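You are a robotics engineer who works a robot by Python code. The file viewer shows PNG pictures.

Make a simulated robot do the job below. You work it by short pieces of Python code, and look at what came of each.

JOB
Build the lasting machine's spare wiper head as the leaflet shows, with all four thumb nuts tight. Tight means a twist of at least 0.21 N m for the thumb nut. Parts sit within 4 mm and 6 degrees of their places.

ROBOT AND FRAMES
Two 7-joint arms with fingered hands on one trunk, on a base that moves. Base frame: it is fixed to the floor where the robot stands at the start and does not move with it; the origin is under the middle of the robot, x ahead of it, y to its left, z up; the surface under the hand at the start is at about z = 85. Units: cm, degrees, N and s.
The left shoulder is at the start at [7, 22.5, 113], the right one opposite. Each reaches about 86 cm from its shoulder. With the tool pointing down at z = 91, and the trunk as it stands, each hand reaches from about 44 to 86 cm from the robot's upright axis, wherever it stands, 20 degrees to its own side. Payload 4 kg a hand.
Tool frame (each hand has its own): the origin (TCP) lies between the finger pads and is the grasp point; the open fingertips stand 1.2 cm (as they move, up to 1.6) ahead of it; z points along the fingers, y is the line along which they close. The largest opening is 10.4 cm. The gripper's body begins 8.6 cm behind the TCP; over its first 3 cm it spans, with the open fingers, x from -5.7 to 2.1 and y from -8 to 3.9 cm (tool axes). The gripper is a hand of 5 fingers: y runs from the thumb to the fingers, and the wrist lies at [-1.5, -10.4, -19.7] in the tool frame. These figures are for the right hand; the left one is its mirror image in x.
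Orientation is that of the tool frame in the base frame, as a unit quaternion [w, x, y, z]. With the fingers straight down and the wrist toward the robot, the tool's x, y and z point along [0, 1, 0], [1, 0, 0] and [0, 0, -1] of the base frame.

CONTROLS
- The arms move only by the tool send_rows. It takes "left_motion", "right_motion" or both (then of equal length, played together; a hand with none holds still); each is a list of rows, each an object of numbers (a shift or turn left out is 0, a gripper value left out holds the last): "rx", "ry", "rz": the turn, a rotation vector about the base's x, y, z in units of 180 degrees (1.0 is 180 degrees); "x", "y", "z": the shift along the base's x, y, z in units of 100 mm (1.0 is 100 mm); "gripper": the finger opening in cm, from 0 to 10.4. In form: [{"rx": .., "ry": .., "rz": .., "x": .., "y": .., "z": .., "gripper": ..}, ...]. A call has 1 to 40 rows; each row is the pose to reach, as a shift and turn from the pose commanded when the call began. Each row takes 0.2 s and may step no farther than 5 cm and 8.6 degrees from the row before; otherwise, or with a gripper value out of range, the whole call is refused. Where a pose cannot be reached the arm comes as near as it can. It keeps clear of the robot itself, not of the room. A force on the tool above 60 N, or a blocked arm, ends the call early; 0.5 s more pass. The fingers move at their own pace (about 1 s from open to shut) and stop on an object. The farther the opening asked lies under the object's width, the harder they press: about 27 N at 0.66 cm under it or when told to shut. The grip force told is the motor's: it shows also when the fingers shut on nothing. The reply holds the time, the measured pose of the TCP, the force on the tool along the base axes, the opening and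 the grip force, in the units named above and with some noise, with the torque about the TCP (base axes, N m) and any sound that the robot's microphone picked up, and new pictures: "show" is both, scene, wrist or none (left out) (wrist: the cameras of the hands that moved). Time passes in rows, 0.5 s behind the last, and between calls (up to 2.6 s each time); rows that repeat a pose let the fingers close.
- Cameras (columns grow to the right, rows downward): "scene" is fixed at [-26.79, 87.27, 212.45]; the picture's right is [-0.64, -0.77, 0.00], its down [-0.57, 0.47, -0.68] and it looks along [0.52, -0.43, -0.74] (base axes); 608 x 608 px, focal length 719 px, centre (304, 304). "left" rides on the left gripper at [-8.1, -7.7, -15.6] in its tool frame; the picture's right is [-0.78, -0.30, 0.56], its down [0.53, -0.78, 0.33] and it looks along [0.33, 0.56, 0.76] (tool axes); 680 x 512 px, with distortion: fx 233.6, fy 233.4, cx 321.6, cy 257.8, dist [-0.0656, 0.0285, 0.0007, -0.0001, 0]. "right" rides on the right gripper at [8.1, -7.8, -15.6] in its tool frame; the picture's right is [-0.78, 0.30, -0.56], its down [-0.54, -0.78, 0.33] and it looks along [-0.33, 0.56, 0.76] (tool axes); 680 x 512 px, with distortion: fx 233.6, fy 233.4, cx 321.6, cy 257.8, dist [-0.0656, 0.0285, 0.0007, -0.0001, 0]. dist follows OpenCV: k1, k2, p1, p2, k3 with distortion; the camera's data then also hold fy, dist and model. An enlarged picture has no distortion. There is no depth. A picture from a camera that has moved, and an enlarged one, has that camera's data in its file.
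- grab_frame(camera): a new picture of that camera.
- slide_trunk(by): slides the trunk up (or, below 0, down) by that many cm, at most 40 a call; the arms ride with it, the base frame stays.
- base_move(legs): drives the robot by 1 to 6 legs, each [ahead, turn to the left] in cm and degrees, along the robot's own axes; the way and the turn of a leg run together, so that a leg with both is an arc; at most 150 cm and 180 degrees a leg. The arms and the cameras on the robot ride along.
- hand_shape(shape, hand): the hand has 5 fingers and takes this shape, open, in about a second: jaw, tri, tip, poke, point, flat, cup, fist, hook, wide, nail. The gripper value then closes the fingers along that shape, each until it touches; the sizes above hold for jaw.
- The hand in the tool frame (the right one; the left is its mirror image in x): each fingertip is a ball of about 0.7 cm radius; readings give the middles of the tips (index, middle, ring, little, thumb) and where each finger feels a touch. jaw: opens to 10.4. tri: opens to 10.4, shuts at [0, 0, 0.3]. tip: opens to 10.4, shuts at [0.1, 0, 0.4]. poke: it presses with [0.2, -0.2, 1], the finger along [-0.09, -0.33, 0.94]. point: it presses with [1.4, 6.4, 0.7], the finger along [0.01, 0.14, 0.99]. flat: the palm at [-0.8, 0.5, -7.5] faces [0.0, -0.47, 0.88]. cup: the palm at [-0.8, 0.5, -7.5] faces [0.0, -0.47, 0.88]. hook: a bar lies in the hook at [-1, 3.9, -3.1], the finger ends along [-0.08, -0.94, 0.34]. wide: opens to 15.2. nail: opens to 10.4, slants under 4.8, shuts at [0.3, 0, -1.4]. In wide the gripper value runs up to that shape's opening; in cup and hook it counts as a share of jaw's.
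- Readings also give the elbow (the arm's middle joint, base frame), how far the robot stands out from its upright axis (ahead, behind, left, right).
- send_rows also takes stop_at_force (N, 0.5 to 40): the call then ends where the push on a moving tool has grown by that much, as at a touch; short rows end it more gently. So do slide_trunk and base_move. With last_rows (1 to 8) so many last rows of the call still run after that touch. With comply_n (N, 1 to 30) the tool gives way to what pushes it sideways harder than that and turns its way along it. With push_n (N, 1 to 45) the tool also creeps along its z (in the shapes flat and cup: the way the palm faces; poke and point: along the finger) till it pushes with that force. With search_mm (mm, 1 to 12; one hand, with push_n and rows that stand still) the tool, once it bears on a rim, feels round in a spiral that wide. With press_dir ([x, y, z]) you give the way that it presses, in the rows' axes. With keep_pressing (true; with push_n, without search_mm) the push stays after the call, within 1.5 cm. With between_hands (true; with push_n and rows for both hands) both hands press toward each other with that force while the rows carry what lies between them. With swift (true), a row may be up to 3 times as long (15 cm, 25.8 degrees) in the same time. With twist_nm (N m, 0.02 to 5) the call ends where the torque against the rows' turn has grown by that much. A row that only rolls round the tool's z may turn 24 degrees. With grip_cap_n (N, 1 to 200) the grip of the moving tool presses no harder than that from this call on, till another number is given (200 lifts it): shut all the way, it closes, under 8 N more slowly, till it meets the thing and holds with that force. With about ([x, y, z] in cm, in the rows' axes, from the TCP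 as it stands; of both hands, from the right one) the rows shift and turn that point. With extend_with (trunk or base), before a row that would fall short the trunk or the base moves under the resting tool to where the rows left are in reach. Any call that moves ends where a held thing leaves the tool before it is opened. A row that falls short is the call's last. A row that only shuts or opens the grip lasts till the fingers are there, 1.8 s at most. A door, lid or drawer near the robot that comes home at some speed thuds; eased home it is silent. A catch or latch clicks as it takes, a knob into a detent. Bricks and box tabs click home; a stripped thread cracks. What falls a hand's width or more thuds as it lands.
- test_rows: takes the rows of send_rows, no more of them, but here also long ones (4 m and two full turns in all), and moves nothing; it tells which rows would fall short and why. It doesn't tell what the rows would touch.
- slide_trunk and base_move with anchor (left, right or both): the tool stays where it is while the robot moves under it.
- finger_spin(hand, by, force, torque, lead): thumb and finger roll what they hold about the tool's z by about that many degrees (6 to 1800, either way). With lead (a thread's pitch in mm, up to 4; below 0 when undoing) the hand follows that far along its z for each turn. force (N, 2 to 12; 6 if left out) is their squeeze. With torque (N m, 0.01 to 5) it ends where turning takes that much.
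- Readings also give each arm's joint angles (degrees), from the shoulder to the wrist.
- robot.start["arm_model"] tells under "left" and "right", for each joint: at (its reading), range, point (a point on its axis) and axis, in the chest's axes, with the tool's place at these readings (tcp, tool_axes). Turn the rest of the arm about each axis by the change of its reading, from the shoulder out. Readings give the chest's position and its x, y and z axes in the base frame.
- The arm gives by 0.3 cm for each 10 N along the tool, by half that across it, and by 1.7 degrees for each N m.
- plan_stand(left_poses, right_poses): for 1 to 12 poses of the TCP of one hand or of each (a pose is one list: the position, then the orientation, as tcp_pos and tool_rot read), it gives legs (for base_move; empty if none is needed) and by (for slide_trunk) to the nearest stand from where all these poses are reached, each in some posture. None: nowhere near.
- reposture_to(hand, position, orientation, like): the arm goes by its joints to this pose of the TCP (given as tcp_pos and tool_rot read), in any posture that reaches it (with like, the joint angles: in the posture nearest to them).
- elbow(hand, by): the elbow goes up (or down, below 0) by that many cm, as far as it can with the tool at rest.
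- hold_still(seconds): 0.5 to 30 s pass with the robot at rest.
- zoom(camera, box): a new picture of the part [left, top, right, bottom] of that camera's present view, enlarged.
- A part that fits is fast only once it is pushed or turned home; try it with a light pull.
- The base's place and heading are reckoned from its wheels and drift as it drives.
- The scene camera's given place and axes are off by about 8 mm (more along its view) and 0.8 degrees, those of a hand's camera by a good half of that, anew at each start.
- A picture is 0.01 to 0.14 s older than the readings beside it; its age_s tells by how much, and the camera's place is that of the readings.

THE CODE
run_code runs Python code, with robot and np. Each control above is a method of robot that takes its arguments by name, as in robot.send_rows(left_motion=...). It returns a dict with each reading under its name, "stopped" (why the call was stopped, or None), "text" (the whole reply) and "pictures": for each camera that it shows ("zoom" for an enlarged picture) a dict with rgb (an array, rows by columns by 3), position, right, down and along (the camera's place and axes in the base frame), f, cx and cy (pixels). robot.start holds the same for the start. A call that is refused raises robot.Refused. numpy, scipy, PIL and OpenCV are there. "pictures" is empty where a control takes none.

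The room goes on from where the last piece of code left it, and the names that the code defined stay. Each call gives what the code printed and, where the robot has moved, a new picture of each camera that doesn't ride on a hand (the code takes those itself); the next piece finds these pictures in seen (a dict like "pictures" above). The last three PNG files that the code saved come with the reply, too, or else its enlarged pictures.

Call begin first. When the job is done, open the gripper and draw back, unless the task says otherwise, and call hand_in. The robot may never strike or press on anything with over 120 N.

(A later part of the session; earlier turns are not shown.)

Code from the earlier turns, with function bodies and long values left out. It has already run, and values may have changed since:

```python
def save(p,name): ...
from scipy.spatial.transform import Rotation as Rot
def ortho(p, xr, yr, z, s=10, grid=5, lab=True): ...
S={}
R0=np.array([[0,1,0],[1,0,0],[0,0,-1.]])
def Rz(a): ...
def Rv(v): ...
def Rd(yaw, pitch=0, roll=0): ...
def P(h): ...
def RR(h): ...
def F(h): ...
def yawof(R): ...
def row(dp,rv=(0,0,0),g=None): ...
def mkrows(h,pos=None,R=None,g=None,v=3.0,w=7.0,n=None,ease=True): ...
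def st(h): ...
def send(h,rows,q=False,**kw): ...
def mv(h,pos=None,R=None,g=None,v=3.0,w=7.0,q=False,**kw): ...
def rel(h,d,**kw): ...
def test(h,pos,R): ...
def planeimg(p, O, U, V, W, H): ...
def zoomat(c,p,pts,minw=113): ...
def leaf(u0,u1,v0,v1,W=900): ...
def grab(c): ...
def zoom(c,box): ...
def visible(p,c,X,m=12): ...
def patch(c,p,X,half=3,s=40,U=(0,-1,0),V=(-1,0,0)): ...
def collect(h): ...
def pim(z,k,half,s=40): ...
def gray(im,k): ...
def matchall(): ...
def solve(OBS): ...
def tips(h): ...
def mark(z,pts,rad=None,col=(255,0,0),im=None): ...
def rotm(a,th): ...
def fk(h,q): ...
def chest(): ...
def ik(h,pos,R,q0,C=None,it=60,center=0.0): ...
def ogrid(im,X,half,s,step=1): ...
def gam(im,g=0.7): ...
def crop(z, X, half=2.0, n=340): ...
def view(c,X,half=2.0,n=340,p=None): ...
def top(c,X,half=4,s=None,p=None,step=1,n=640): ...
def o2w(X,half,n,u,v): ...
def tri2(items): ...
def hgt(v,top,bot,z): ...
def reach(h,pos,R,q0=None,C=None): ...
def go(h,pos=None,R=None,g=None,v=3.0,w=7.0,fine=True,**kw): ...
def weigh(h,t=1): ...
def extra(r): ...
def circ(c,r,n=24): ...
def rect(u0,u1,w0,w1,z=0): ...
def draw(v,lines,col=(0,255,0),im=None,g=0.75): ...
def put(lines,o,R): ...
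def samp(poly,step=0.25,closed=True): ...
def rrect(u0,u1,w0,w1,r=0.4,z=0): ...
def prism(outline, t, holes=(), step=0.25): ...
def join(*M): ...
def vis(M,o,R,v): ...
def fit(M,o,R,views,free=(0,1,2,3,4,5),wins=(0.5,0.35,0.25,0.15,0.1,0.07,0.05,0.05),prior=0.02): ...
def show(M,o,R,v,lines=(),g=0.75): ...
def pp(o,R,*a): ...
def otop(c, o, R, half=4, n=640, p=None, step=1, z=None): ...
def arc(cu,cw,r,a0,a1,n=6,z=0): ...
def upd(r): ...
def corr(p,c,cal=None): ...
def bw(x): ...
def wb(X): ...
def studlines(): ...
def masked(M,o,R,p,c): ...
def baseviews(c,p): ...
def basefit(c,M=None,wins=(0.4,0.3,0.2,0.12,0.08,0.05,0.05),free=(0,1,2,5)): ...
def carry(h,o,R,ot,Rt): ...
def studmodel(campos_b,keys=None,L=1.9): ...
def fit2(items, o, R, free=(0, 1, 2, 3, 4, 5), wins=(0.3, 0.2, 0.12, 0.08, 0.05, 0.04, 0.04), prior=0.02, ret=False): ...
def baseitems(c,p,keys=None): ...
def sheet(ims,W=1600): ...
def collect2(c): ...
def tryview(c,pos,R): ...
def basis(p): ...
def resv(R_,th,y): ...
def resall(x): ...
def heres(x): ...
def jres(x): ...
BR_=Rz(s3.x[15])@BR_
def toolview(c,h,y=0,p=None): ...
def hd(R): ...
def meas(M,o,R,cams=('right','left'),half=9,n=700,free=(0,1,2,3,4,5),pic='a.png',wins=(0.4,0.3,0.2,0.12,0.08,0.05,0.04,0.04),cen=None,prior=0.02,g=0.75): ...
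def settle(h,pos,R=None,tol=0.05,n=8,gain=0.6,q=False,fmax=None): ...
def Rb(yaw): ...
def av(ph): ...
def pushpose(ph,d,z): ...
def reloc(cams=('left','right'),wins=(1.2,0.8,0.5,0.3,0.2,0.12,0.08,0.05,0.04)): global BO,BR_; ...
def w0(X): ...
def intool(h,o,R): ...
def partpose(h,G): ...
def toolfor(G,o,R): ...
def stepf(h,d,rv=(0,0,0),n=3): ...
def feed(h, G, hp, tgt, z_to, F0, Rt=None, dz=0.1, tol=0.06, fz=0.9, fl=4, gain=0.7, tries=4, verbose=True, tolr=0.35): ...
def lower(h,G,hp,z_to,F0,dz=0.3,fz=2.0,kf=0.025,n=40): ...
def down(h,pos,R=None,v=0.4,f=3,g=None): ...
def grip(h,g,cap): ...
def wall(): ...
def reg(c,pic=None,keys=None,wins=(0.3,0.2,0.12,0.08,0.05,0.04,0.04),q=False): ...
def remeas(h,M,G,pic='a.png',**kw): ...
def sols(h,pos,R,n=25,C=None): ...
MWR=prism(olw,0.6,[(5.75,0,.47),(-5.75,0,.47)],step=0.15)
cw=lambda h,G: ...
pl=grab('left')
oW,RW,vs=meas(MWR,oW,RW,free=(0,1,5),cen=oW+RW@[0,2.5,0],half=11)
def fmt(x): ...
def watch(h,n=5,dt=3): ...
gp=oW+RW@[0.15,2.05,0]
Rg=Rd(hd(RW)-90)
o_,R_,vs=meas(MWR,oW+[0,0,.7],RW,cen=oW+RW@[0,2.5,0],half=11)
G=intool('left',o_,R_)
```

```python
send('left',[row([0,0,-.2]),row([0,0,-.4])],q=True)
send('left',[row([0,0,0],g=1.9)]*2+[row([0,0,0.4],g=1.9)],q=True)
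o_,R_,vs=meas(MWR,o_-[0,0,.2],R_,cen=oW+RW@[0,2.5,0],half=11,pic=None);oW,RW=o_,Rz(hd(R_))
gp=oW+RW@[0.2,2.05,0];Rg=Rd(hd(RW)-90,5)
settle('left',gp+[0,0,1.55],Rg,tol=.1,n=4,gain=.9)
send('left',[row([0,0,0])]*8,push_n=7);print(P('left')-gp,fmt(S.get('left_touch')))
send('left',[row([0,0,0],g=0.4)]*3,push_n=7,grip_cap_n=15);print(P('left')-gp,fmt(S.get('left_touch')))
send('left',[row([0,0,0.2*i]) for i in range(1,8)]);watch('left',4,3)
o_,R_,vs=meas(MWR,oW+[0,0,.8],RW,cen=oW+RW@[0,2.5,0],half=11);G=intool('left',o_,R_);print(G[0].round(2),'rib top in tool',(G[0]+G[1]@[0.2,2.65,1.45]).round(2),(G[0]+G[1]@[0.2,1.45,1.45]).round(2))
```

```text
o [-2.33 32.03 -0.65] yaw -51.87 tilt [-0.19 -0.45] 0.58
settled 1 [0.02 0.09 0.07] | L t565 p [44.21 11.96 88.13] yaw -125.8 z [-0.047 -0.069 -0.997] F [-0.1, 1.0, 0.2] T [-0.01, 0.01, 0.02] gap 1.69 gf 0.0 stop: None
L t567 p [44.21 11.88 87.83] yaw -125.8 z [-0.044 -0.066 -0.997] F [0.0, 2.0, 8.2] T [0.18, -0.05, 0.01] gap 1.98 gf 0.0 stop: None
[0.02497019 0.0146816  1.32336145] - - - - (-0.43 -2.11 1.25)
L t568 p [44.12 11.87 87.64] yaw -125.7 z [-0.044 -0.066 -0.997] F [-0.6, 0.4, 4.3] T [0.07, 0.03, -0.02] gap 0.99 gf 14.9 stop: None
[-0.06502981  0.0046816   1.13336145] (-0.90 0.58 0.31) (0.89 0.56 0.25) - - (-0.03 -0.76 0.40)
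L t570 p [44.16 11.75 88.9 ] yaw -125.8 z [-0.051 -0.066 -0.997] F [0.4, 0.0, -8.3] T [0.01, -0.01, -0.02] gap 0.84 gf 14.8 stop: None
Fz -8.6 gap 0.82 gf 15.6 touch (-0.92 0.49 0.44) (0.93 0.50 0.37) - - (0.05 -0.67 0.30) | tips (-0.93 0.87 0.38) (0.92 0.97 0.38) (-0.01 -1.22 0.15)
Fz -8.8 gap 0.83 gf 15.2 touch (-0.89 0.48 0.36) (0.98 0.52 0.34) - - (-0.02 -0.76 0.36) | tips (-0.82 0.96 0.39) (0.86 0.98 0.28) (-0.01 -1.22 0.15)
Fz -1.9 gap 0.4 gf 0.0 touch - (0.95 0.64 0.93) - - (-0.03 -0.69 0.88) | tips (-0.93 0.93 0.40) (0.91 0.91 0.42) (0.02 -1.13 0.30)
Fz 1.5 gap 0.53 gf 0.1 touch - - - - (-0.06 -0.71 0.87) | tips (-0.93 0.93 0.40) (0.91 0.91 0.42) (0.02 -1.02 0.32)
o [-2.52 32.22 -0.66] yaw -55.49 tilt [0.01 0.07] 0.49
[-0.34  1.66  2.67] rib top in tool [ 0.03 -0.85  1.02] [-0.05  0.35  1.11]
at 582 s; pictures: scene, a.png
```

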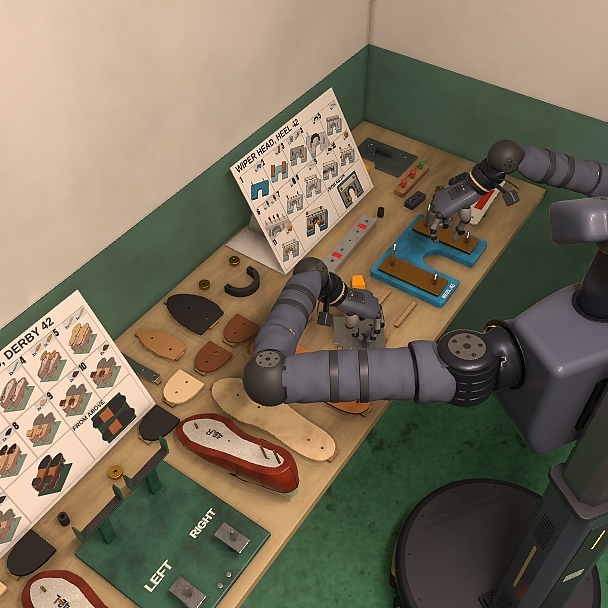

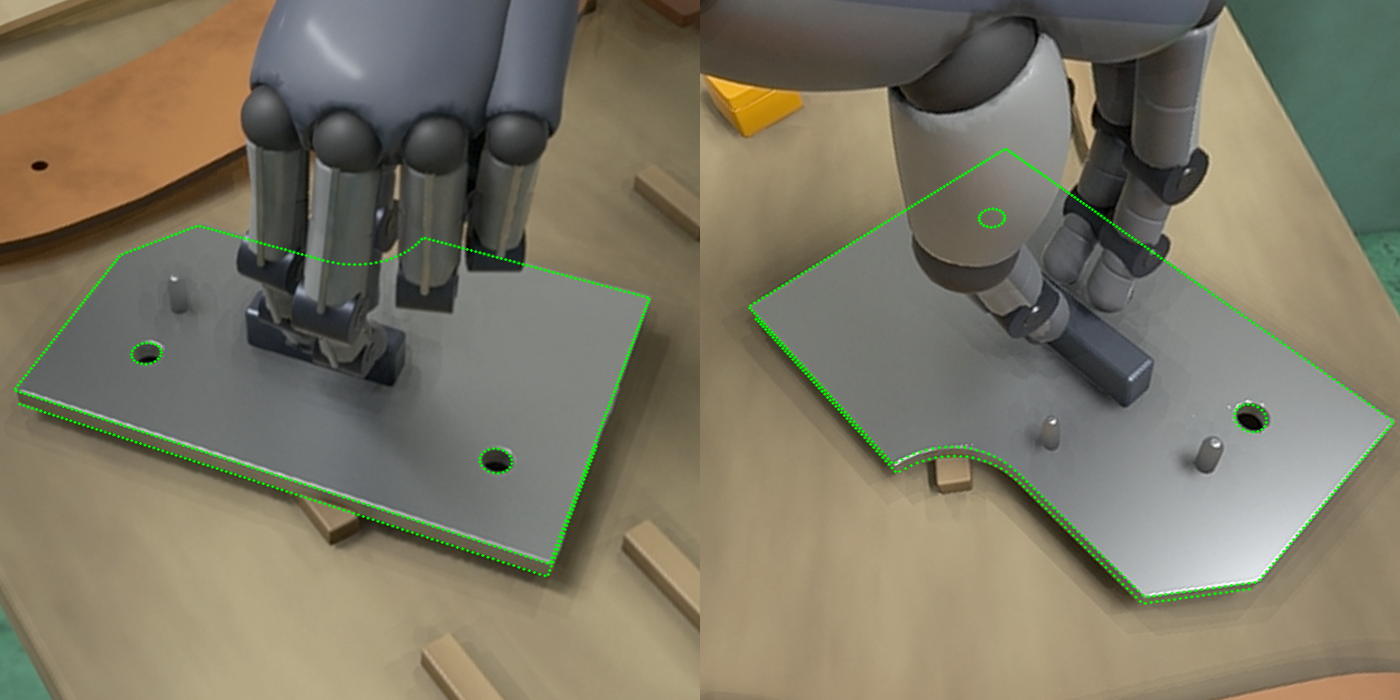

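```python
def track(h,M,o,R,n=10,dt=1.0,cen=(0,2.5,0),half=11):
    G=intool(h,o,R)
    for i in range(n):
        r=upd(robot.hold_still(seconds=dt))
        o,R=partpose(h,G);vs=[view(c,o+R@cen,half,600) for c in('right','left')]
        o,R,inl=fit2([(M,v) for v in vs],o,R,wins=(0.5,0.3,0.2,.1,.06,.05));G=intool(h,o,R)
        Rrel=G[1]@(R0@Rz(0)).T
        print('t%.0f'%S['time_s'],'Fz %.1f'%r[h+'_mean force'][2],'gap',r[h+'_finger_gap'],'gf',r[h+'_gripper_force'],'rib',(G[0]+G[1]@[0.2,2.05*np.sign(cen[1]),1.45]).round(2),'ypr',Rot.from_matrix(R).as_euler('ZYX',degrees=True).round(1),round(inl,2),fmt(r.get(h+'_touch')))
        if r[h+'_gripper_force']<2: break
    return G
send('left',[row([0,0,0.3],g=2.4)]*2,q=True)
oW,RW=o_,Rz(hd(R_));gp=oW+RW@[0.25,2.05,0];Rg=Rd(hd(RW)-90)
settle('left',gp+[0,0,1.6],Rg,tol=.1,n=4,gain=.9)
send('left',[row([0,0,0],g=1.9)],q=True)
send('left',[row([0,0,0])]*8,push_n=6,q=True);print(P('left')-gp,fmt(S.get('left_touch')))
send('left',[row([0,0,0],g=0.4)]*3,push_n=6,grip_cap_n=15,q=True);print(P('left')-gp,fmt(S.get('left_touch')))
send('left',[row([0,0,0.2*i]) for i in range(1,9)],q=True)
G=track('left',MWR,oW+[0,0,P('left')[2]-gp[2]-1.35],RW,12)
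```

```text
settled 3 [-0.13 -0.07  0.08] | L t586 p [43.95 11.8  88.18] yaw -129.8 z [ 0.004  0.001 -1.   ] F [-0.1, -0.7, -0.4] T [-0.04, -0.04, -0.01] gap 2.34 gf 0.2 stop: None
[-0.07189486 -0.10064047  1.052348  ] (-0.84 0.54 0.17) (0.86 1.35 1.17) - - (-0.13 -0.72 0.24)
[ 0.05810514 -0.11064047  0.902348  ] (-0.85 0.50 0.30) (0.86 0.63 0.10) - - (-0.22 -0.77 0.55)
  > stopped in row 8 (left hand): the held thing left the tool; the commanded pose is now the measured one
t593 Fz 0.4 gap 0.41 gf 0.0 rib [-0.03 -0.07  1.03] ypr [-39.1  -0.    0.3] 0.49
at 593 s; pictures: scene, 1459_zoom.png, 1461_zoom.png
```

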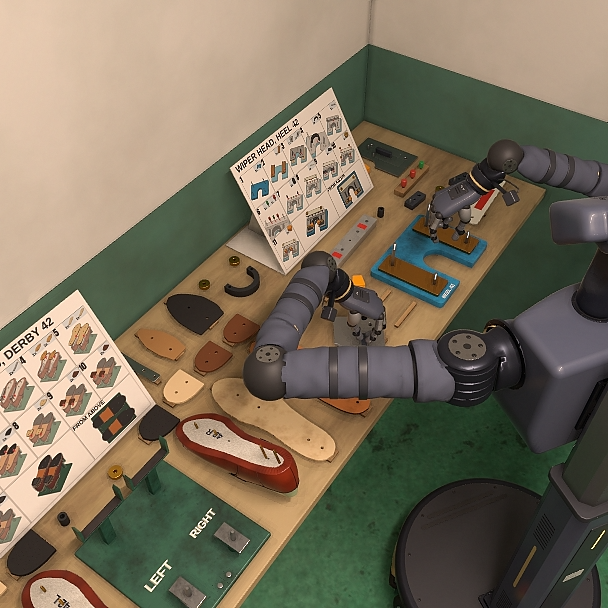

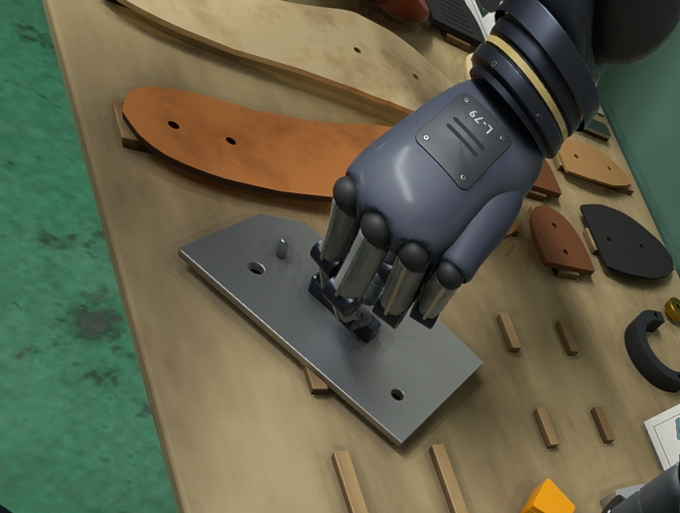

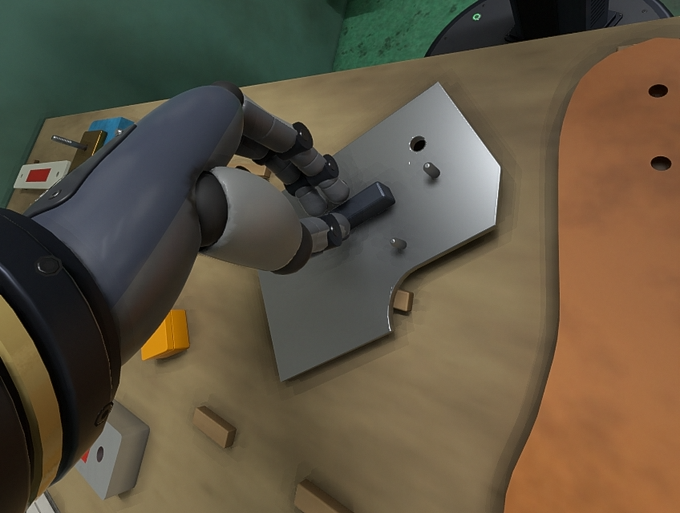

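```python
def regrip_rib(h,M,o,R,u=0.25,side=1,cap=200,g=0,yaw=-90,pitch=0,roll=0,lift=1.4,zt=1.2,op=2.4):
    send(h,[row([0,0,0.3],g=op)]*2,q=True)
    vs=[view(c,o+R@[0,2.5*side,0],11,600) for c in('right','left')]
    o,R,inl=fit2([(M,v) for v in vs],o,R,free=(0,1,2,5),wins=(0.8,0.5,0.3,0.2,.1,.06,.05));pp(wb(o),BR_.T@R,inl)
    gp=o+R@[u,2.05*side,0];Rg=Rd(hd(R)+yaw,pitch,roll)
    settle(h,gp+[0,0,1.8],Rg,tol=.08,n=5,gain=.9,q=True)
    r=rel(h,[0,0,-0.8],v=.1,stop_at_force=2,q=True);print('down',(R.T@(P(h)-gp)).round(2),fmt(S.get(h+'_touch')))
    send(h,[row([0,0,0],g=g)]*2,grip_cap_n=cap,q=True);print('shut',(R.T@(P(h)-gp)).round(2),S[h+'_gripper_force'],F(h),fmt(S.get(h+'_touch')))
    z0=P(h)[2];n=int(lift/.2)
    send(h,[row([0,0,0.2*i]) for i in range(1,n+1)],q=True)
    return o,R,P(h)[2]-z0-.15
oW,RW=partpose('left',G);RW=Rz(hd(RW))
oW,RW,dz=regrip_rib('left',MWR,oW,RW)
G=track('left',MWR,oW+[0,0,dz],RW,12,1.5)
```

```text
o [-2.32 32.19 -0.82] yaw -54.77 tilt [0. 0.] 0.3538011695906433
  > stopped in row 8 (left hand): the force on the tool changed by as much as was asked; the commanded pose now lies on the row's line, as far along as the tool got
down [-0.06 -0.05  1.24] - - - - (-0.33 -2.31 1.24)
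shut [-0.06 -0.07  1.24] 26.6 [ 0.3 -0.8 -0.1] (-0.82 0.75 0.42) (0.88 0.71 0.47) - - (0.02 -0.54 0.22)
t601 Fz -8.6 gap 0.51 gf 26.9 rib [-0.21 -0.16 -0.17] ypr [-36.4   4.5   0.5] 0.59 (-1.14 0.51 0.42) (0.61 0.48 0.32) - - (-0.25 -0.62 0.32)
t602 Fz -8.6 gap 0.51 gf 26.7 rib [-0.22 -0.16 -0.18] ypr [-36.4   4.5   0.5] 0.57 (-1.10 0.69 0.37) (0.62 0.50 0.35) - - (-0.17 -0.55 0.25)
t604 Fz -8.7 gap 0.49 gf 27.0 rib [-0.04 -0.14 -0.15] ypr [-40.6   5.    1.3] 0.57 (-1.15 0.64 0.37) (0.64 0.62 0.28) - - (-0.15 -0.66 0.34)
t605 Fz -8.7 gap 0.67 gf 27.0 rib [ 0.17 -0.36  0.03] ypr [-35.8   6.5   5.3] 0.2 (-0.67 0.71 0.45) (1.24 0.37 0.22) - - (0.08 -0.57 0.27)
t607 Fz -8.6 gap 0.6 gf 26.3 rib [ 0.32 -0.32  0.08] ypr [-43.    5.8   5.4] 0.43 (-0.36 0.48 0.27) (0.71 0.68 0.41) - - (0.27 -0.57 0.30)
t608 Fz -8.5 gap 0.6 gf 26.7 rib [ 0.3  -0.12 -0.11] ypr [-46.4   4.1   3.7] 0.48 (-0.84 0.56 0.29) (1.15 0.58 0.26) - - (0.15 -0.57 0.37)
t610 Fz -8.8 gap 0.64 gf 27.2 rib [ 0.33 -0.22  0.05] ypr [-41.1   5.   10.8] 0.17 (-0.81 0.65 0.46) (1.00 0.42 0.25) - - (-0.12 -0.59 0.29)
t611 Fz -8.4 gap 0.65 gf 26.9 rib [ 0.28 -0.33  0.33] ypr [-34.8   5.4  10.4] 0.27 (-0.71 0.70 0.26) (0.97 0.50 0.36) - - (0.07 -0.54 0.31)
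t613 Fz -8.4 gap 0.71 gf 26.8 rib [ 0.49 -0.21 -0.04] ypr [-40.1   2.1   3.8] 0.52 (-0.57 0.54 0.21) (1.43 0.51 0.29) - - (0.46 -0.63 0.26)
t614 Fz -8.4 gap 0.62 gf 27.3 rib [ 0.19 -0.21 -0.01] ypr [-40.7   3.3   1.7] 0.54 (-0.57 0.47 0.27) (0.92 0.48 0.26) - - (0.23 -0.62 0.29)
t616 Fz -8.7 gap 0.67 gf 27.1 rib [ 0.08 -0.2   0.02] ypr [-35.9   3.3   1.7] 0.6 (-0.63 0.64 0.35) (0.77 0.54 0.29) - - (0.13 -0.68 0.30)
t617 Fz -8.7 gap 0.58 gf 26.9 rib [ 0.07 -0.2   0.01] ypr [-35.9   3.2   1.7] 0.62 (-0.57 0.62 0.34) (0.68 0.51 0.28) - - (0.08 -0.65 0.32)
at 617 s; pictures: scene, 1526_zoom.png, 1529_zoom.png, 1531_zoom.png
```

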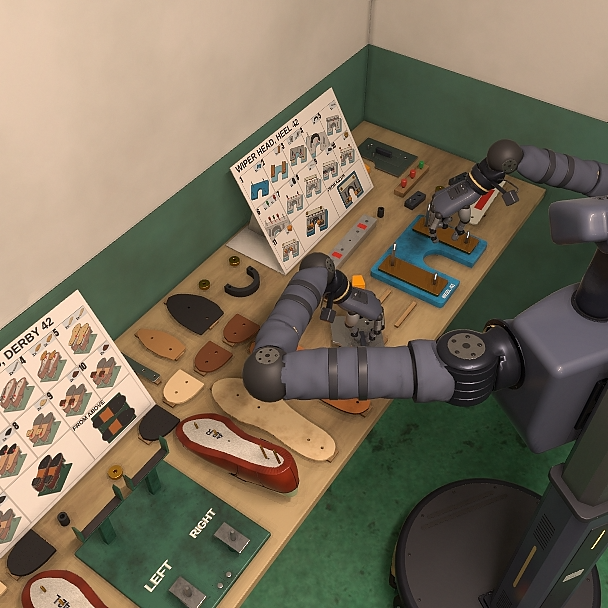

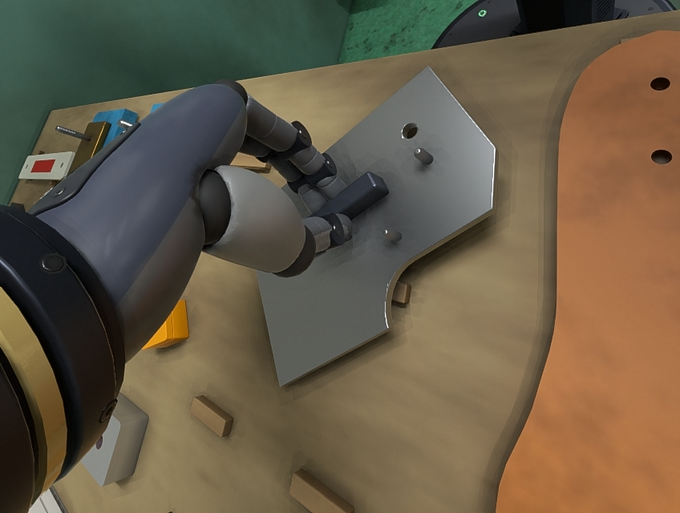

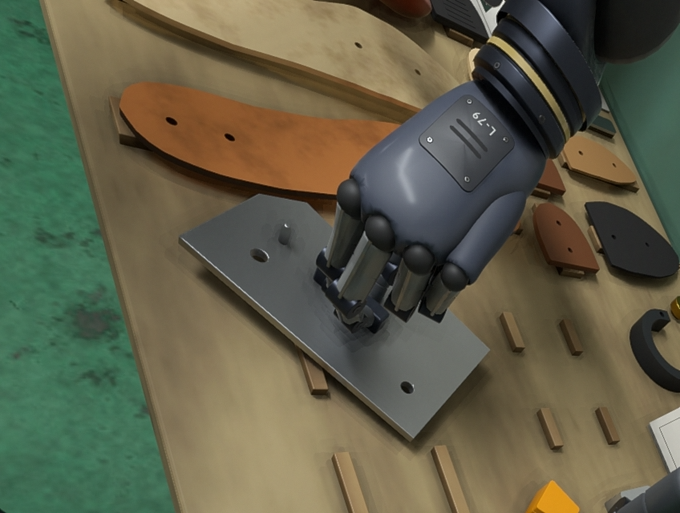

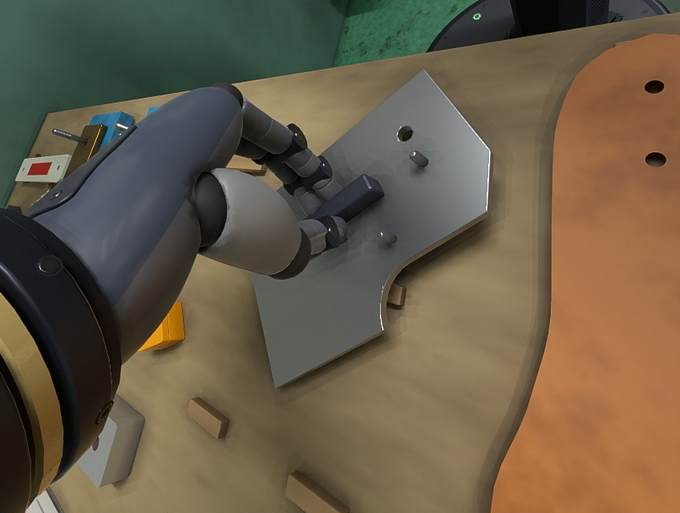

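```python
def setdown(h,dz=1.6,W=8.7):
    for i in range(int(dz/.2)+4):
        f=stepf(h,[0,0,-.2])
        if f[2]>-W*0.25: break
    print('set down',i,f)
setdown('left')
send('left',[row([0,0,0],g=2.4)]*2+[row([0,0,1],g=2.4),row([0,0,3])],q=True)
upd(robot.hand_shape(shape='jaw',hand='left'))
send('left',[row([0,0,0],g=2.4)]*2,q=True);print(S['left_fingertips'])
oW,RW=oW,Rz(-37)
oW,RW,dz=regrip_rib('left',MWR,oW,RW,u=-0.3,cap=22)
G=track('left',MWR,oW+[0,0,dz],RW,10,1.5)
```

```text
set down 4 [ 1.82 -1.3   1.11]
[[-0.62, 1.84, 0.34], [1.12, 1.9, 0.44], [2.65, 1.98, 0.0], [4.26, 2.22, -1.25], [0.0, -1.83, 0.24]]
o [-2.22 32.53 -0.65] yaw -50.17 tilt [0. 0.] 0.5536062378167641
  > stopped in row 8 (left hand): the force on the tool changed by as much as was asked; the commanded pose now lies on the row's line, as far along as the tool got
down [-0.09 -0.01  1.11] (-0.97 1.93 1.13) - - - -
shut [ 0.05 -0.13  1.07] 22.7 [ 1.  -1.4  1.3] (-0.68 0.65 0.58) (1.15 0.66 0.40) (2.39 0.69 0.06) - (-0.13 -0.52 0.25)
t637 Fz -8.4 gap 0.53 gf 22.2 rib [ 0.58 -0.09 -0.02] ypr [-30.9   3.6   1. ] 0.56 (-0.76 0.62 0.36) (1.01 0.61 0.39) (2.37 0.51 -0.04) - (-0.04 -0.47 0.23)
t639 Fz -8.6 gap 0.53 gf 22.2 rib [ 0.59 -0.09 -0.02] ypr [-30.9   3.5   1. ] 0.54 (-0.68 0.77 0.40) (1.11 0.67 0.39) (2.41 0.56 0.04) - (-0.09 -0.50 0.28)
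t640 Fz -8.5 gap 0.49 gf 22.0 rib [ 0.63 -0.12 -0.  ] ypr [-31.1   4.    0.3] 0.6 (-0.69 0.71 0.38) (0.96 0.63 0.42) (2.36 0.48 -0.08) - (-0.11 -0.61 0.24)
t642 Fz -8.6 gap 0.49 gf 21.8 rib [ 0.62 -0.12  0.  ] ypr [-31.1   4.    0.3] 0.56 (-0.68 0.71 0.42) (1.00 0.57 0.38) (2.42 0.55 0.02) - (-0.11 -0.61 0.28)
t643 Fz -8.6 gap 0.49 gf 22.4 rib [ 0.63 -0.12  0.  ] ypr [-31.1   4.    0.3] 0.57 (-0.76 0.72 0.42) (0.90 0.59 0.40) (2.34 0.55 -0.01) - (-0.09 -0.51 0.33)
t645 Fz -8.6 gap 0.49 gf 21.7 rib [ 0.62 -0.12 -0.  ] ypr [-31.1   4.    0.3] 0.59 (-0.72 0.69 0.39) (0.99 0.53 0.37) (2.38 0.49 0.02) - (-0.07 -0.51 0.28)
t646 Fz -8.7 gap 0.49 gf 22.2 rib [ 0.63 -0.12  0.  ] ypr [-31.1   4.    0.3] 0.56 (-0.66 0.69 0.39) (1.00 0.56 0.40) (2.41 0.50 0.03) - (-0.09 -0.66 0.30)
t648 Fz -8.4 gap 0.49 gf 21.8 rib [ 0.64 -0.13  0.05] ypr [-30.6   5.5   0.7] 0.54 (-0.69 0.69 0.41) (1.01 0.56 0.42) (2.38 0.56 0.07) - (-0.05 -0.53 0.21)
t649 Fz -8.6 gap 0.48 gf 22.5 rib [ 0.63 -0.16  0.04] ypr [-29.5   5.6   0.5] 0.52 (-0.65 0.63 0.36) (0.97 0.48 0.52) (2.37 0.43 0.13) - (-0.05 -0.58 0.29)
t651 Fz -8.5 gap 0.47 gf 22.0 rib [ 0.63 -0.16  0.05] ypr [-29.4   5.7   0.6] 0.52 (-0.72 0.69 0.40) (1.01 0.44 0.44) (2.41 0.42 0.11) - (-0.17 -0.61 0.27)
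at 651 s; pictures: scene, 1596_zoom.png, 1599_zoom.png, 1601_zoom.png
```

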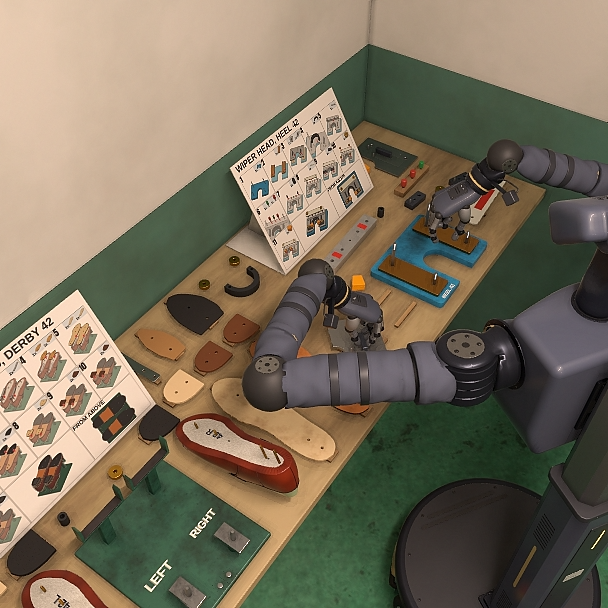

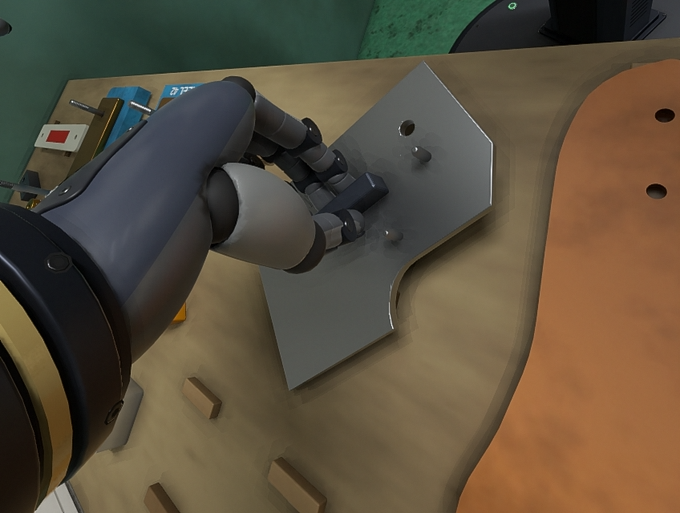

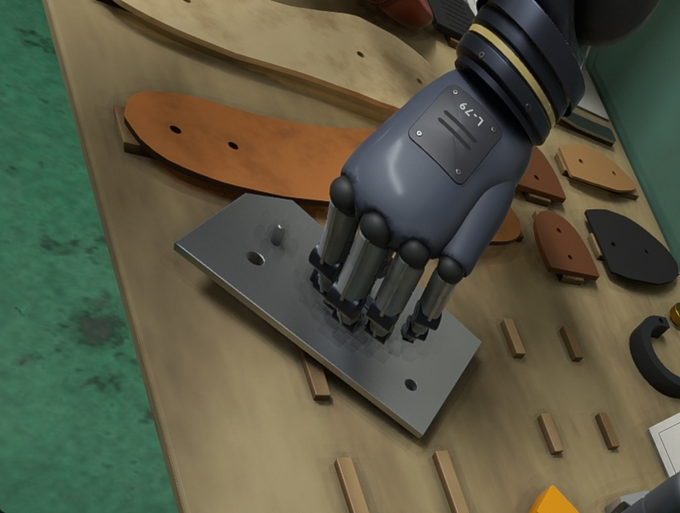

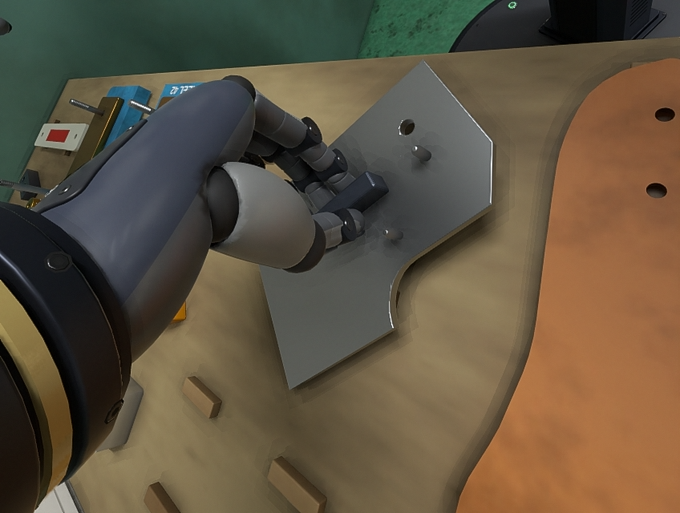

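```python
o_,R_=partpose('left',G);rib=o_+R_@[0.2,2.05,0]
Rt=BR_;ot=bw([-1.0,32.2,0.9])-Rt@[0.2,2.05,0]
go('left',*toolfor(G,rib+[0,0,.3]-Rz(hd(R_))@[0.2,2.05,0],Rz(hd(R_))),fine=False,w=2)
go('left',*toolfor(G,ot,Rt),fine=False,w=3,v=.5)
G=track('left',MWR,*partpose('left',G),2,1)
setdown('left',2)
o_,R_=partpose('left',G)
oW,RW,dz=regrip_rib('left',MWR,np.r_[o_[:2],86.45],Rz(hd(R_)),u=0.25,cap=22)
G=track('left',MWR,oW+[0,0,dz],RW,10,4)
```

```text
L t652 p [43.53 12.88 88.82] yaw -124.3 z [ 0.079 -0.056 -0.995] F [-0.2, 0.1, -8.8] T [-0.02, 0.05, 0.0] gap 0.47 gf 22.0 stop: None
L t655 p [43.49 10.48 89.66] yaw -79.1 z [ 0.095  0.017 -0.995] F [-0.8, 1.0, -7.8] T [-0.02, 0.04, 0.02] gap 0.47 gf 22.6 stop: None
t656 Fz -8.8 gap 0.46 gf 22.1 rib [ 0.69 -0.11 -0.18] ypr [16.3  0.  -0.5] 0.56 (-0.69 0.66 0.39) (1.04 0.49 0.42) (2.56 0.36 -0.04) - (-0.12 -0.61 0.29)
t657 Fz -8.7 gap 0.46 gf 21.8 rib [ 0.7  -0.11 -0.18] ypr [16.2  0.  -0.6] 0.59 (-0.66 0.67 0.43) (0.95 0.48 0.37) (2.49 0.39 -0.01) - (-0.10 -0.58 0.34)
set down 9 [-1.    0.48 -1.04]
o [-1.28 30.02 -0.6 ] yaw -0.42 tilt [0. 0.] 0.5424836601307189
  > stopped in row 8 (left hand): the force on the tool changed by as much as was asked; the commanded pose now lies on the row's line, as far along as the tool got
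down [-0.18 -0.06  0.97] (-1.00 2.04 1.23) - - - -
shut [-0.05 -0.    1.07] 22.3 [ 1.4  1.5 -0.4] (-0.62 0.73 0.44) (0.99 0.63 0.35) - - (0.04 -0.50 0.14)
t678 Fz -8.7 gap 0.59 gf 22.2 rib [-0.02  0.12 -0.36] ypr [17.   0.4  0.9] 0.57 (-0.62 0.69 0.37) (1.09 0.67 0.42) - - (-0.14 -0.48 0.30)
t682 Fz -8.8 gap 0.6 gf 21.8 rib [-0.06  0.12 -0.38] ypr [17.1 -0.6  1.1] 0.59 (-0.62 0.67 0.35) (1.11 0.64 0.40) - - (-0.08 -0.49 0.41)
t686 Fz -8.6 gap 0.55 gf 22.0 rib [ 0.06  0.03 -0.34] ypr [14.3  0.5 -0.9] 0.62 (-0.60 0.64 0.36) (1.17 0.63 0.42) - - (-0.03 -0.60 0.28)
t690 Fz -8.8 gap 0.55 gf 22.3 rib [ 0.01  0.03 -0.31] ypr [15.3  0.1 -1.2] 0.58 (-0.71 0.56 0.44) (1.14 0.56 0.35) - - (0.01 -0.62 0.33)
t694 Fz -8.6 gap 0.55 gf 21.7 rib [ 0.01  0.03 -0.32] ypr [15.3  0.2 -1.2] 0.6 (-0.69 0.53 0.39) (1.08 0.59 0.34) - - (0.01 -0.59 0.28)
t698 Fz -8.6 gap 0.55 gf 22.1 rib [-0.04 -0.01 -0.32] ypr [17.1 -0.1 -1.8] 0.55 (-0.67 0.59 0.44) (1.08 0.50 0.37) - - (-0.13 -0.60 0.33)
t702 Fz -8.6 gap 0.55 gf 21.9 rib [-0.02  0.01 -0.34] ypr [16.4  0.3 -1.2] 0.6 (-0.71 0.55 0.36) (1.03 0.64 0.45) - - (-0.07 -0.61 0.33)
t706 Fz -8.5 gap 0.56 gf 22.3 rib [-0.02  0.01 -0.33] ypr [16.4  0.3 -1.3] 0.59 (-0.74 0.57 0.47) (0.96 0.61 0.45) - - (-0.05 -0.58 0.24)
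t710 Fz -8.6 gap 0.56 gf 22.1 rib [-0.02  0.01 -0.34] ypr [16.6  0.3 -1.2] 0.58 (-0.71 0.65 0.39) (0.93 0.45 0.38) - - (-0.11 -0.64 0.32)
t714 Fz -8.7 gap 0.54 gf 22.3 rib [-0.1   0.04 -0.33] ypr [17.8  0.  -0.4] 0.57 (-0.80 0.62 0.43) (1.04 0.50 0.44) - - (-0.21 -0.61 0.29)
at 714 s; pictures: scene, 1683_zoom.png, 1686_zoom.png, 1688_zoom.png
```

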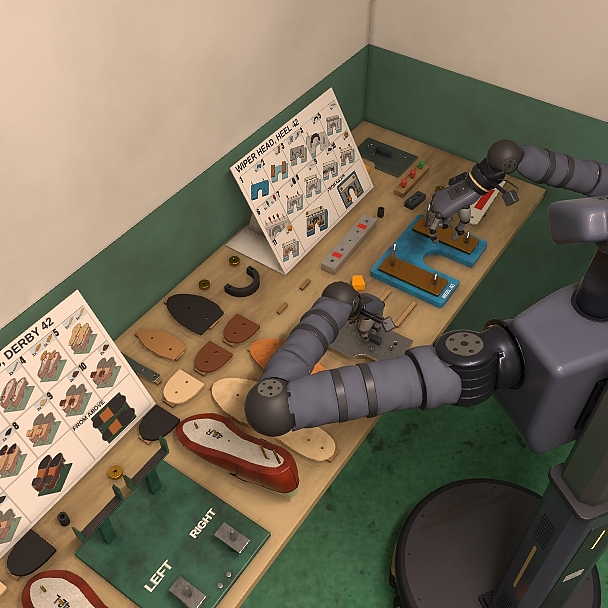

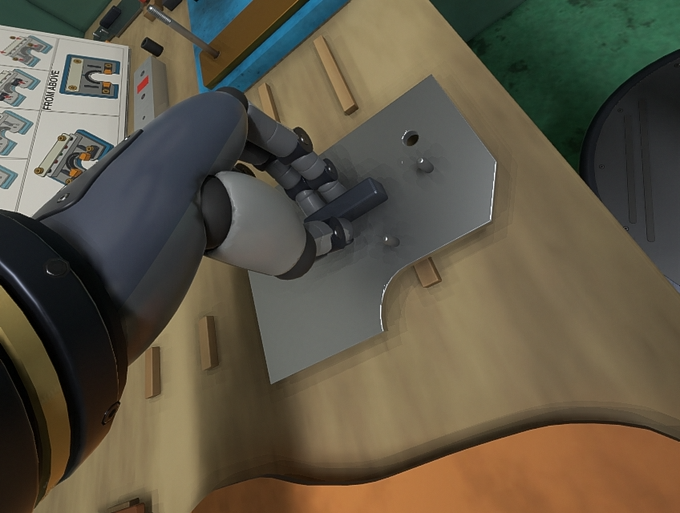

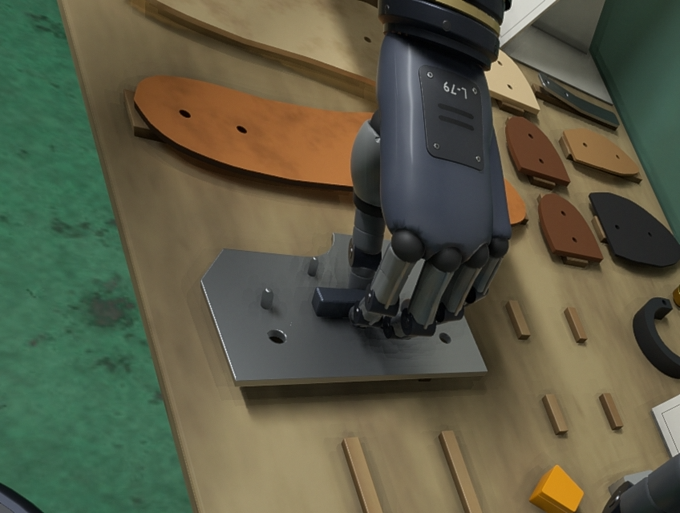

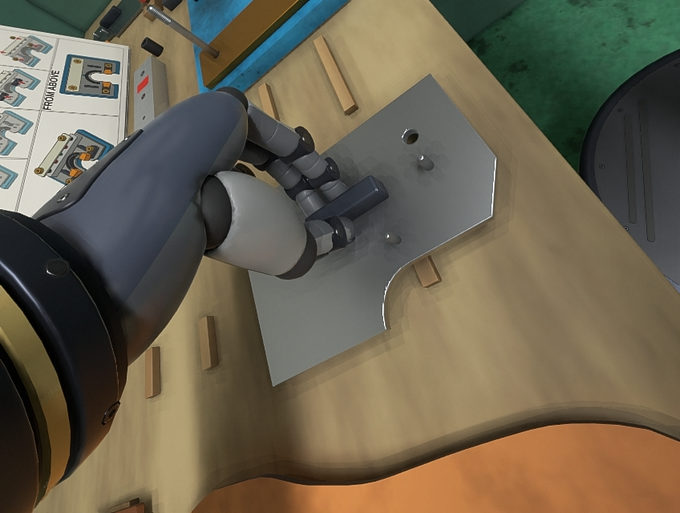

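```python
o_,R_=partpose('left',G)
stud=[circ([5.75,0,z],.4) for z in(0,1,2,3,4,5,6,6.8)]
pr=grab('right');print(RR('left').T@(pr['position']-P('left')),S['left_fingertips'])
vs=[view(c,o_+R_@[3,0,4],6,700) for c in('right','scene')]
save(np.hstack([draw(v,put(stud,o_,R_)) for v in vs]),'a.png')
for pos,yaw in[(P('left'),106),(P('left'),70),(bw([-.3,19.5,.5]),106),(bw([.25,-6.7,12]),106),(bw([.25,-6.7,2.5]),106),(P('left'),-74),(bw([-.3,19.5,.5]),-74),(bw([.25,-6.7,12]),-74),(bw([.25,-6.7,2.5]),-74)]:
    print(pos.round(0),yaw,reach('right',pos,Rd(yaw)))
```

```text
[-15.88365825  24.1329392  -29.04373796] [[-0.76, 0.98, 0.51], [1.02, 0.91, 0.41], [2.77, 0.46, -0.05], [4.33, 0.68, -1.29], [-0.23, -1.09, 0.39]]
[44. 11. 89.] 106 err 0.00 margin 11 q [ 74. -12. -80.  69.  98. -71. -49.] elbow [ 32. -25. 106.]
[44. 11. 89.] 70 err 0.00 margin 17 q [ 74.  -6. -84.  88.  72. -60.   4.] elbow [ 31. -28. 106.]
[48. -1. 88.] 106 err 0.00 margin 24 q [ 73.   1. -76.  70. 101. -77. -61.] elbow [ 30. -32. 105.]
[ 56. -26.  99.] 106 err 0.00 margin 12 q [  89.   10.  -72.   37.  113. -103.  -91.] elbow [ 30. -38. 114.]
[ 56. -26.  90.] 106 err 0.00 margin 18 q [ 80.  10. -71.  37. 107. -97. -97.] elbow [ 29. -37. 109.]
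[44. 11. 89.] -74 err 6.05 margin 0 q [  78.  -23.  -88.   79.   59. -115.  150.] elbow [ 32. -19. 108.]
[48. -1. 88.] -74 err 0.00 margin 1 q [  94.  -22. -107.   69.   79. -105.  145.] elbow [ 32. -19. 116.]
[ 56. -26.  99.] -74 err 0.00 margin 17 q [ 108.    9. -108.   77.   79.  -98.  119.] elbow [ 28. -37. 124.]
[ 56. -26.  90.] -74 err 0.00 margin 17 q [  93.   10. -103.   77.   65.  -98.  122.] elbow [ 30. -38. 116.]
at 714 s; pictures: a.png
```

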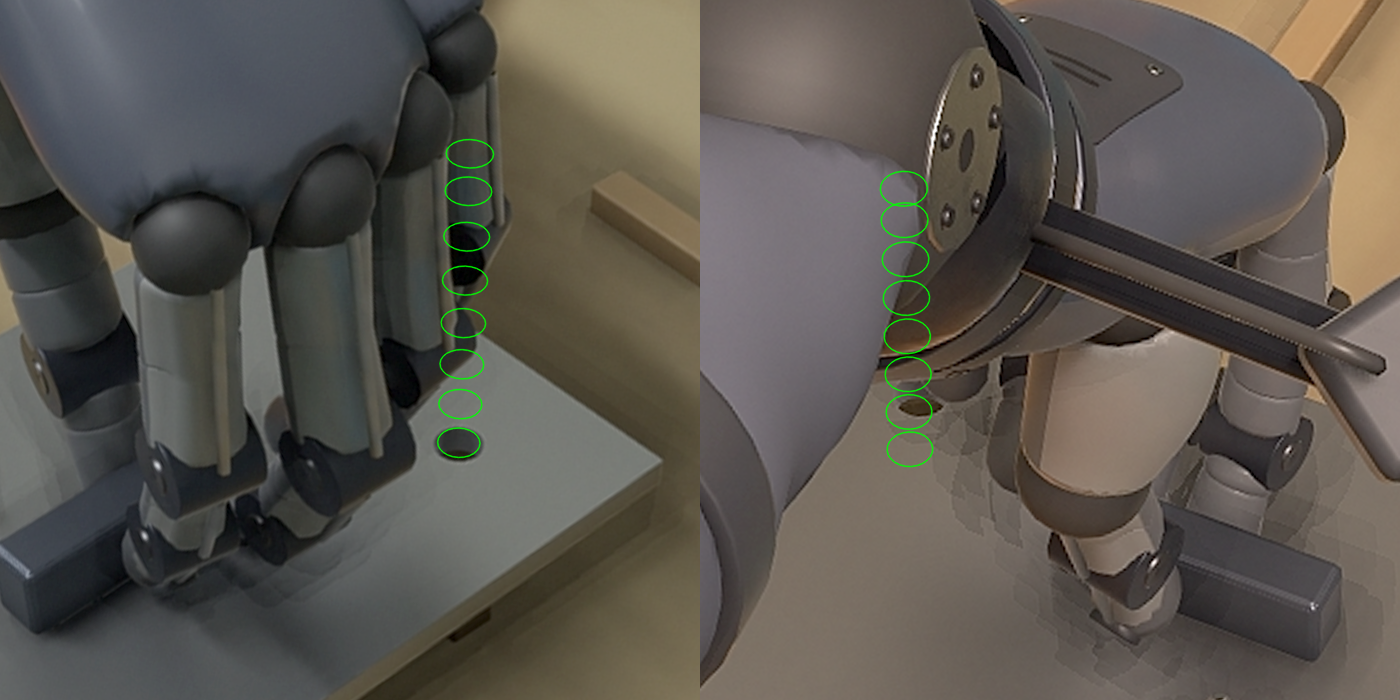

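```python
Rt=BR_@Rz(-22);ot=bw([-0.6,31.5,0.55])-Rt@[0.2,2.05,0]
go('left',*toolfor(G,ot,Rt),fine=False,w=3,v=.5)
setdown('left',2)
o_,R_=partpose('left',G)
send('left',[row([0,0,0],g=2.6)]*2+[row([0,0,1],g=2.6),row([0,0,3]),row([0,0,6]),row([0,0,9])],q=True)
go('left',[50,36,104],Rd(-40),fine=False)
upd(robot.hand_shape(shape='jaw',hand='right'))
oW,RW=np.r_[o_[:2],86.5],Rz(hd(R_));gp=oW+RW@[.25,2.05,0]
go('right',gp+[0,0,14],Rd(hd(RW)+90),g=2.4,fine=False);print(S['right_joint angles'])
go('right',gp+[0,0,4],Rd(hd(RW)+90),fine=False);print(S['right_joint angles'])
oW,RW,vs=meas(MWR,oW,RW,free=(0,1,2,5),cen=oW+RW@[0,2.5,0],half=11)
```

```text
L t716 p [44.75 10.12 88.76] yaw -98.5 z [-0.002  0.    -1.   ] F [0.7, 0.6, -8.5] T [-0.03, 0.05, -0.02] gap 0.49 gf 22.2 stop: None
set down 6 [ 2.05  0.36 -1.64]
L t728 p [ 49.83  35.87 103.75] yaw -40.2 z [-0.006 -0.005 -1.   ] F [0.2, -0.3, 0.1] T [0.0, 0.02, -0.01] gap 2.44 gf 0.0 stop: None
R t731 p [ 44.67  10.07 100.6 ] yaw 83.8 z [ 0.002  0.002 -1.   ] F [-0.4, 0.4, -0.1] T [0.01, 0.0, -0.01] gap 2.3 gf 0.0 stop: None
[84.9, -8.1, -73.3, 80.6, 91.6, -70.5, -15.6]
R t733 p [44.9  10.15 90.36] yaw 83.8 z [ 0.002  0.002 -1.   ] F [-0.9, -0.2, 0.9] T [0.01, 0.0, 0.02] gap 2.3 gf 0.0 stop: None
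[83.0, -6.1, -89.5, 80.7, 94.2, -54.6, -19.0]
o [-1.5  29.61 -0.85] yaw -23.50 tilt [0. 0.] 0.52
at 733 s; pictures: scene, a.png
```

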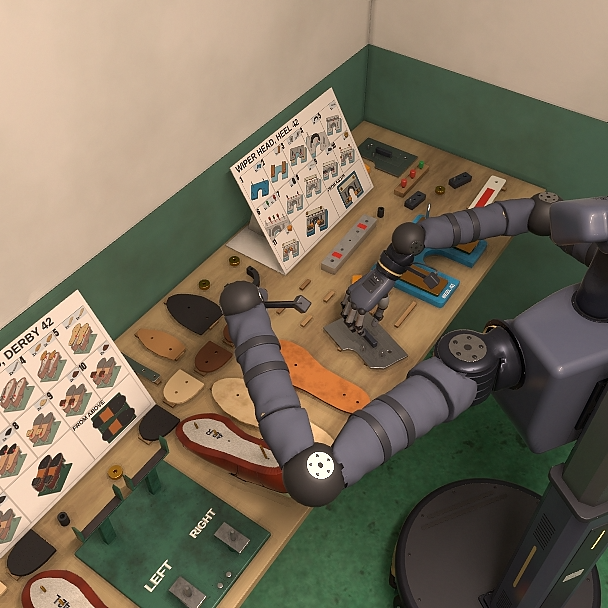

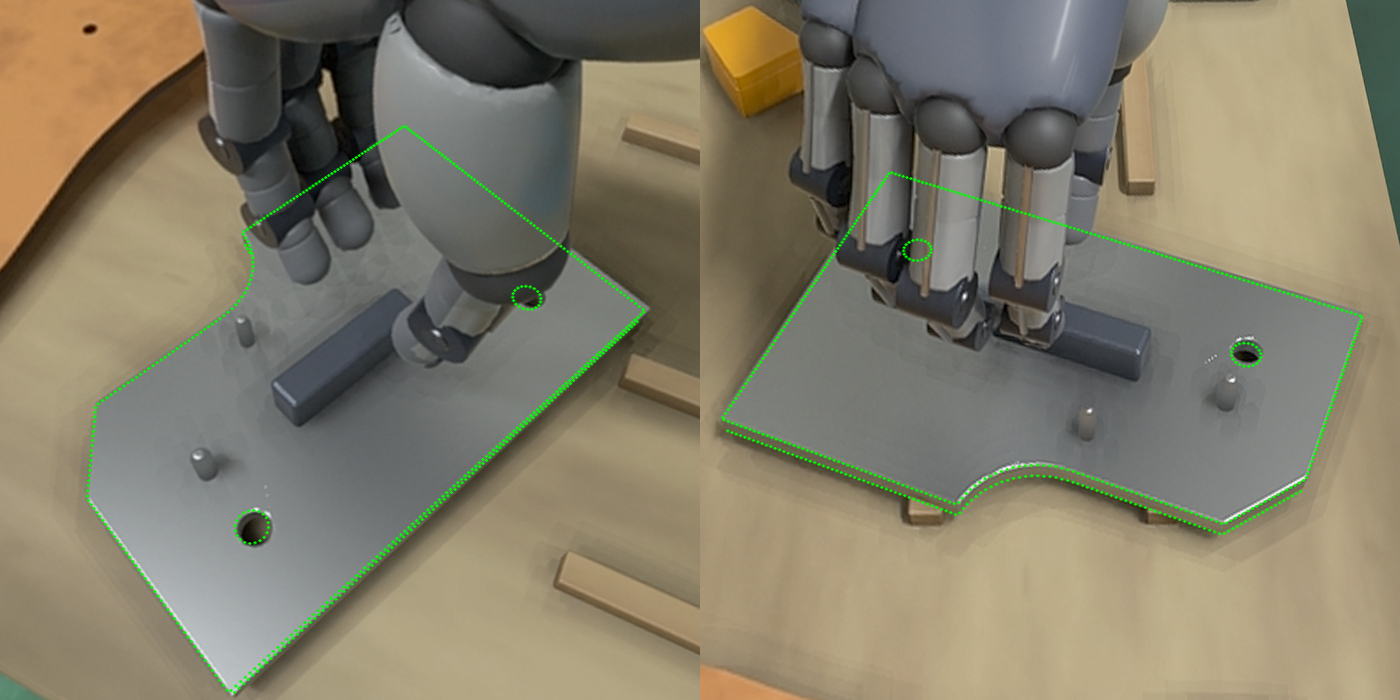

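```python
def regrip_rib(h,M,o,R,u=0.25,side=1,cap=22,g=0,yaw=-90,lift=1.4,op=2.4):
    send(h,[row([0,0,0],g=op)]*2,q=True)
    v=view(h,o+R@[0,2.5*side,0],11,700)
    o,R,inl=fit2([(M,v)],o,R,free=(0,1,2,5),wins=(0.5,0.3,0.2,.1,.06,.05));pp(wb(o),BR_.T@R,inl)
    gp=o+R@[u,2.05*side,0];Rg=Rd(hd(R)+yaw)
    down(h,gp+[0,0,2.4],Rg)
    settle(h,gp+[0,0,1.7],Rg,tol=.07,n=6,gain=.8,q=True)
    r=rel(h,[0,0,-0.9],v=.1,stop_at_force=2.5,q=True);print('down',(R.T@(P(h)-gp)).round(2),fmt(S.get(h+'_touch')))
    send(h,[row([0,0,0],g=g)]*2,grip_cap_n=cap,q=True);print('shut',(R.T@(P(h)-gp)).round(2),S[h+'_gripper_force'],F(h),fmt(S.get(h+'_touch')))
    z0=P(h)[2];n=int(lift/.2)
    send(h,[row([0,0,0.2*i]) for i in range(1,n+1)],q=True)
    return o,R,P(h)[2]-z0-.15
oW,RW,dz=regrip_rib('right',MWR,oW,RW,yaw=90)
G=track('right',MWR,oW+[0,0,dz],RW,8,3);save(sheet([gam(view('left',P('right'),6,400)['rgb'])]),'a.png')
```

```text
o [-1.52 29.48 -0.63] yaw -23.39 tilt [0. 0.] 0.5431372549019607
R t735 p [44.82 10.05 88.98] yaw 82.8 z [-0.002 -0.004 -1.   ] F [0.7, 0.6, 0.7] T [0.02, 0.02, -0.02] gap 2.3 gf 0.0 stop: None
  > stopped in row 10 (right hand): the force on the tool changed by as much as was asked; the commanded pose now lies on the row's line, as far along as the tool got
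down [-0.03  0.03  0.98] - - - - (0.35 -2.27 1.20)
shut [-0.01 -0.02  0.94] 21.8 [-1.4 -0.6  0.8] (0.61 0.55 0.42) (-1.00 0.68 0.45) - - (0.11 -0.62 0.19)
t745 Fz -8.4 gap 0.55 gf 22.2 rib [-0.1   0.21 -0.29] ypr [-9.5 -0.3 -5.9] 0.61 (0.46 0.63 0.35) (-1.18 0.70 0.33) - - (-0.10 -0.45 0.32)
t748 Fz -8.6 gap 0.55 gf 21.9 rib [-0.1   0.18 -0.3 ] ypr [-9.5 -0.5 -5.6] 0.62 (0.47 0.62 0.24) (-1.20 0.61 0.36) - - (-0.05 -0.50 0.26)
t751 Fz -8.5 gap 0.56 gf 22.2 rib [-0.14  0.16 -0.3 ] ypr [-7.7 -0.1 -5.2] 0.59 (0.44 0.52 0.29) (-1.25 0.64 0.38) - - (-0.11 -0.66 0.31)
t754 Fz -8.6 gap 0.48 gf 22.2 rib [-0.14  0.11 -0.27] ypr [-7.1 -0.6 -4.3] 0.61 (0.38 0.57 0.33) (-1.22 0.63 0.39) - - (-0.24 -0.57 0.28)
t757 Fz -8.7 gap 0.48 gf 22.1 rib [-0.12  0.11 -0.26] ypr [-7.8 -0.6 -4.3] 0.61 (0.37 0.56 0.30) (-1.13 0.54 0.39) - - (-0.06 -0.63 0.33)
t760 Fz -8.7 gap 0.48 gf 22.1 rib [-0.12  0.11 -0.27] ypr [-7.8 -0.6 -4.3] 0.6 (0.34 0.62 0.29) (-1.25 0.58 0.37) - - (-0.07 -0.62 0.29)
t763 Fz -8.5 gap 0.45 gf 21.8 rib [-0.06  0.12 -0.2 ] ypr [-6.8 -2.3 -7.3] 0.62 (0.71 0.62 0.30) (-1.27 0.59 0.41) - - (-0.10 -0.63 0.31)
t766 Fz -8.6 gap 0.42 gf 21.6 rib [ 0.02 -0.04 -0.14] ypr [-13.3  -2.2  -5. ] 0.33 (0.59 0.67 0.43) (-1.13 0.37 0.31) - - (0.09 -0.62 0.27)
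at 766 s; pictures: scene, a.png
```

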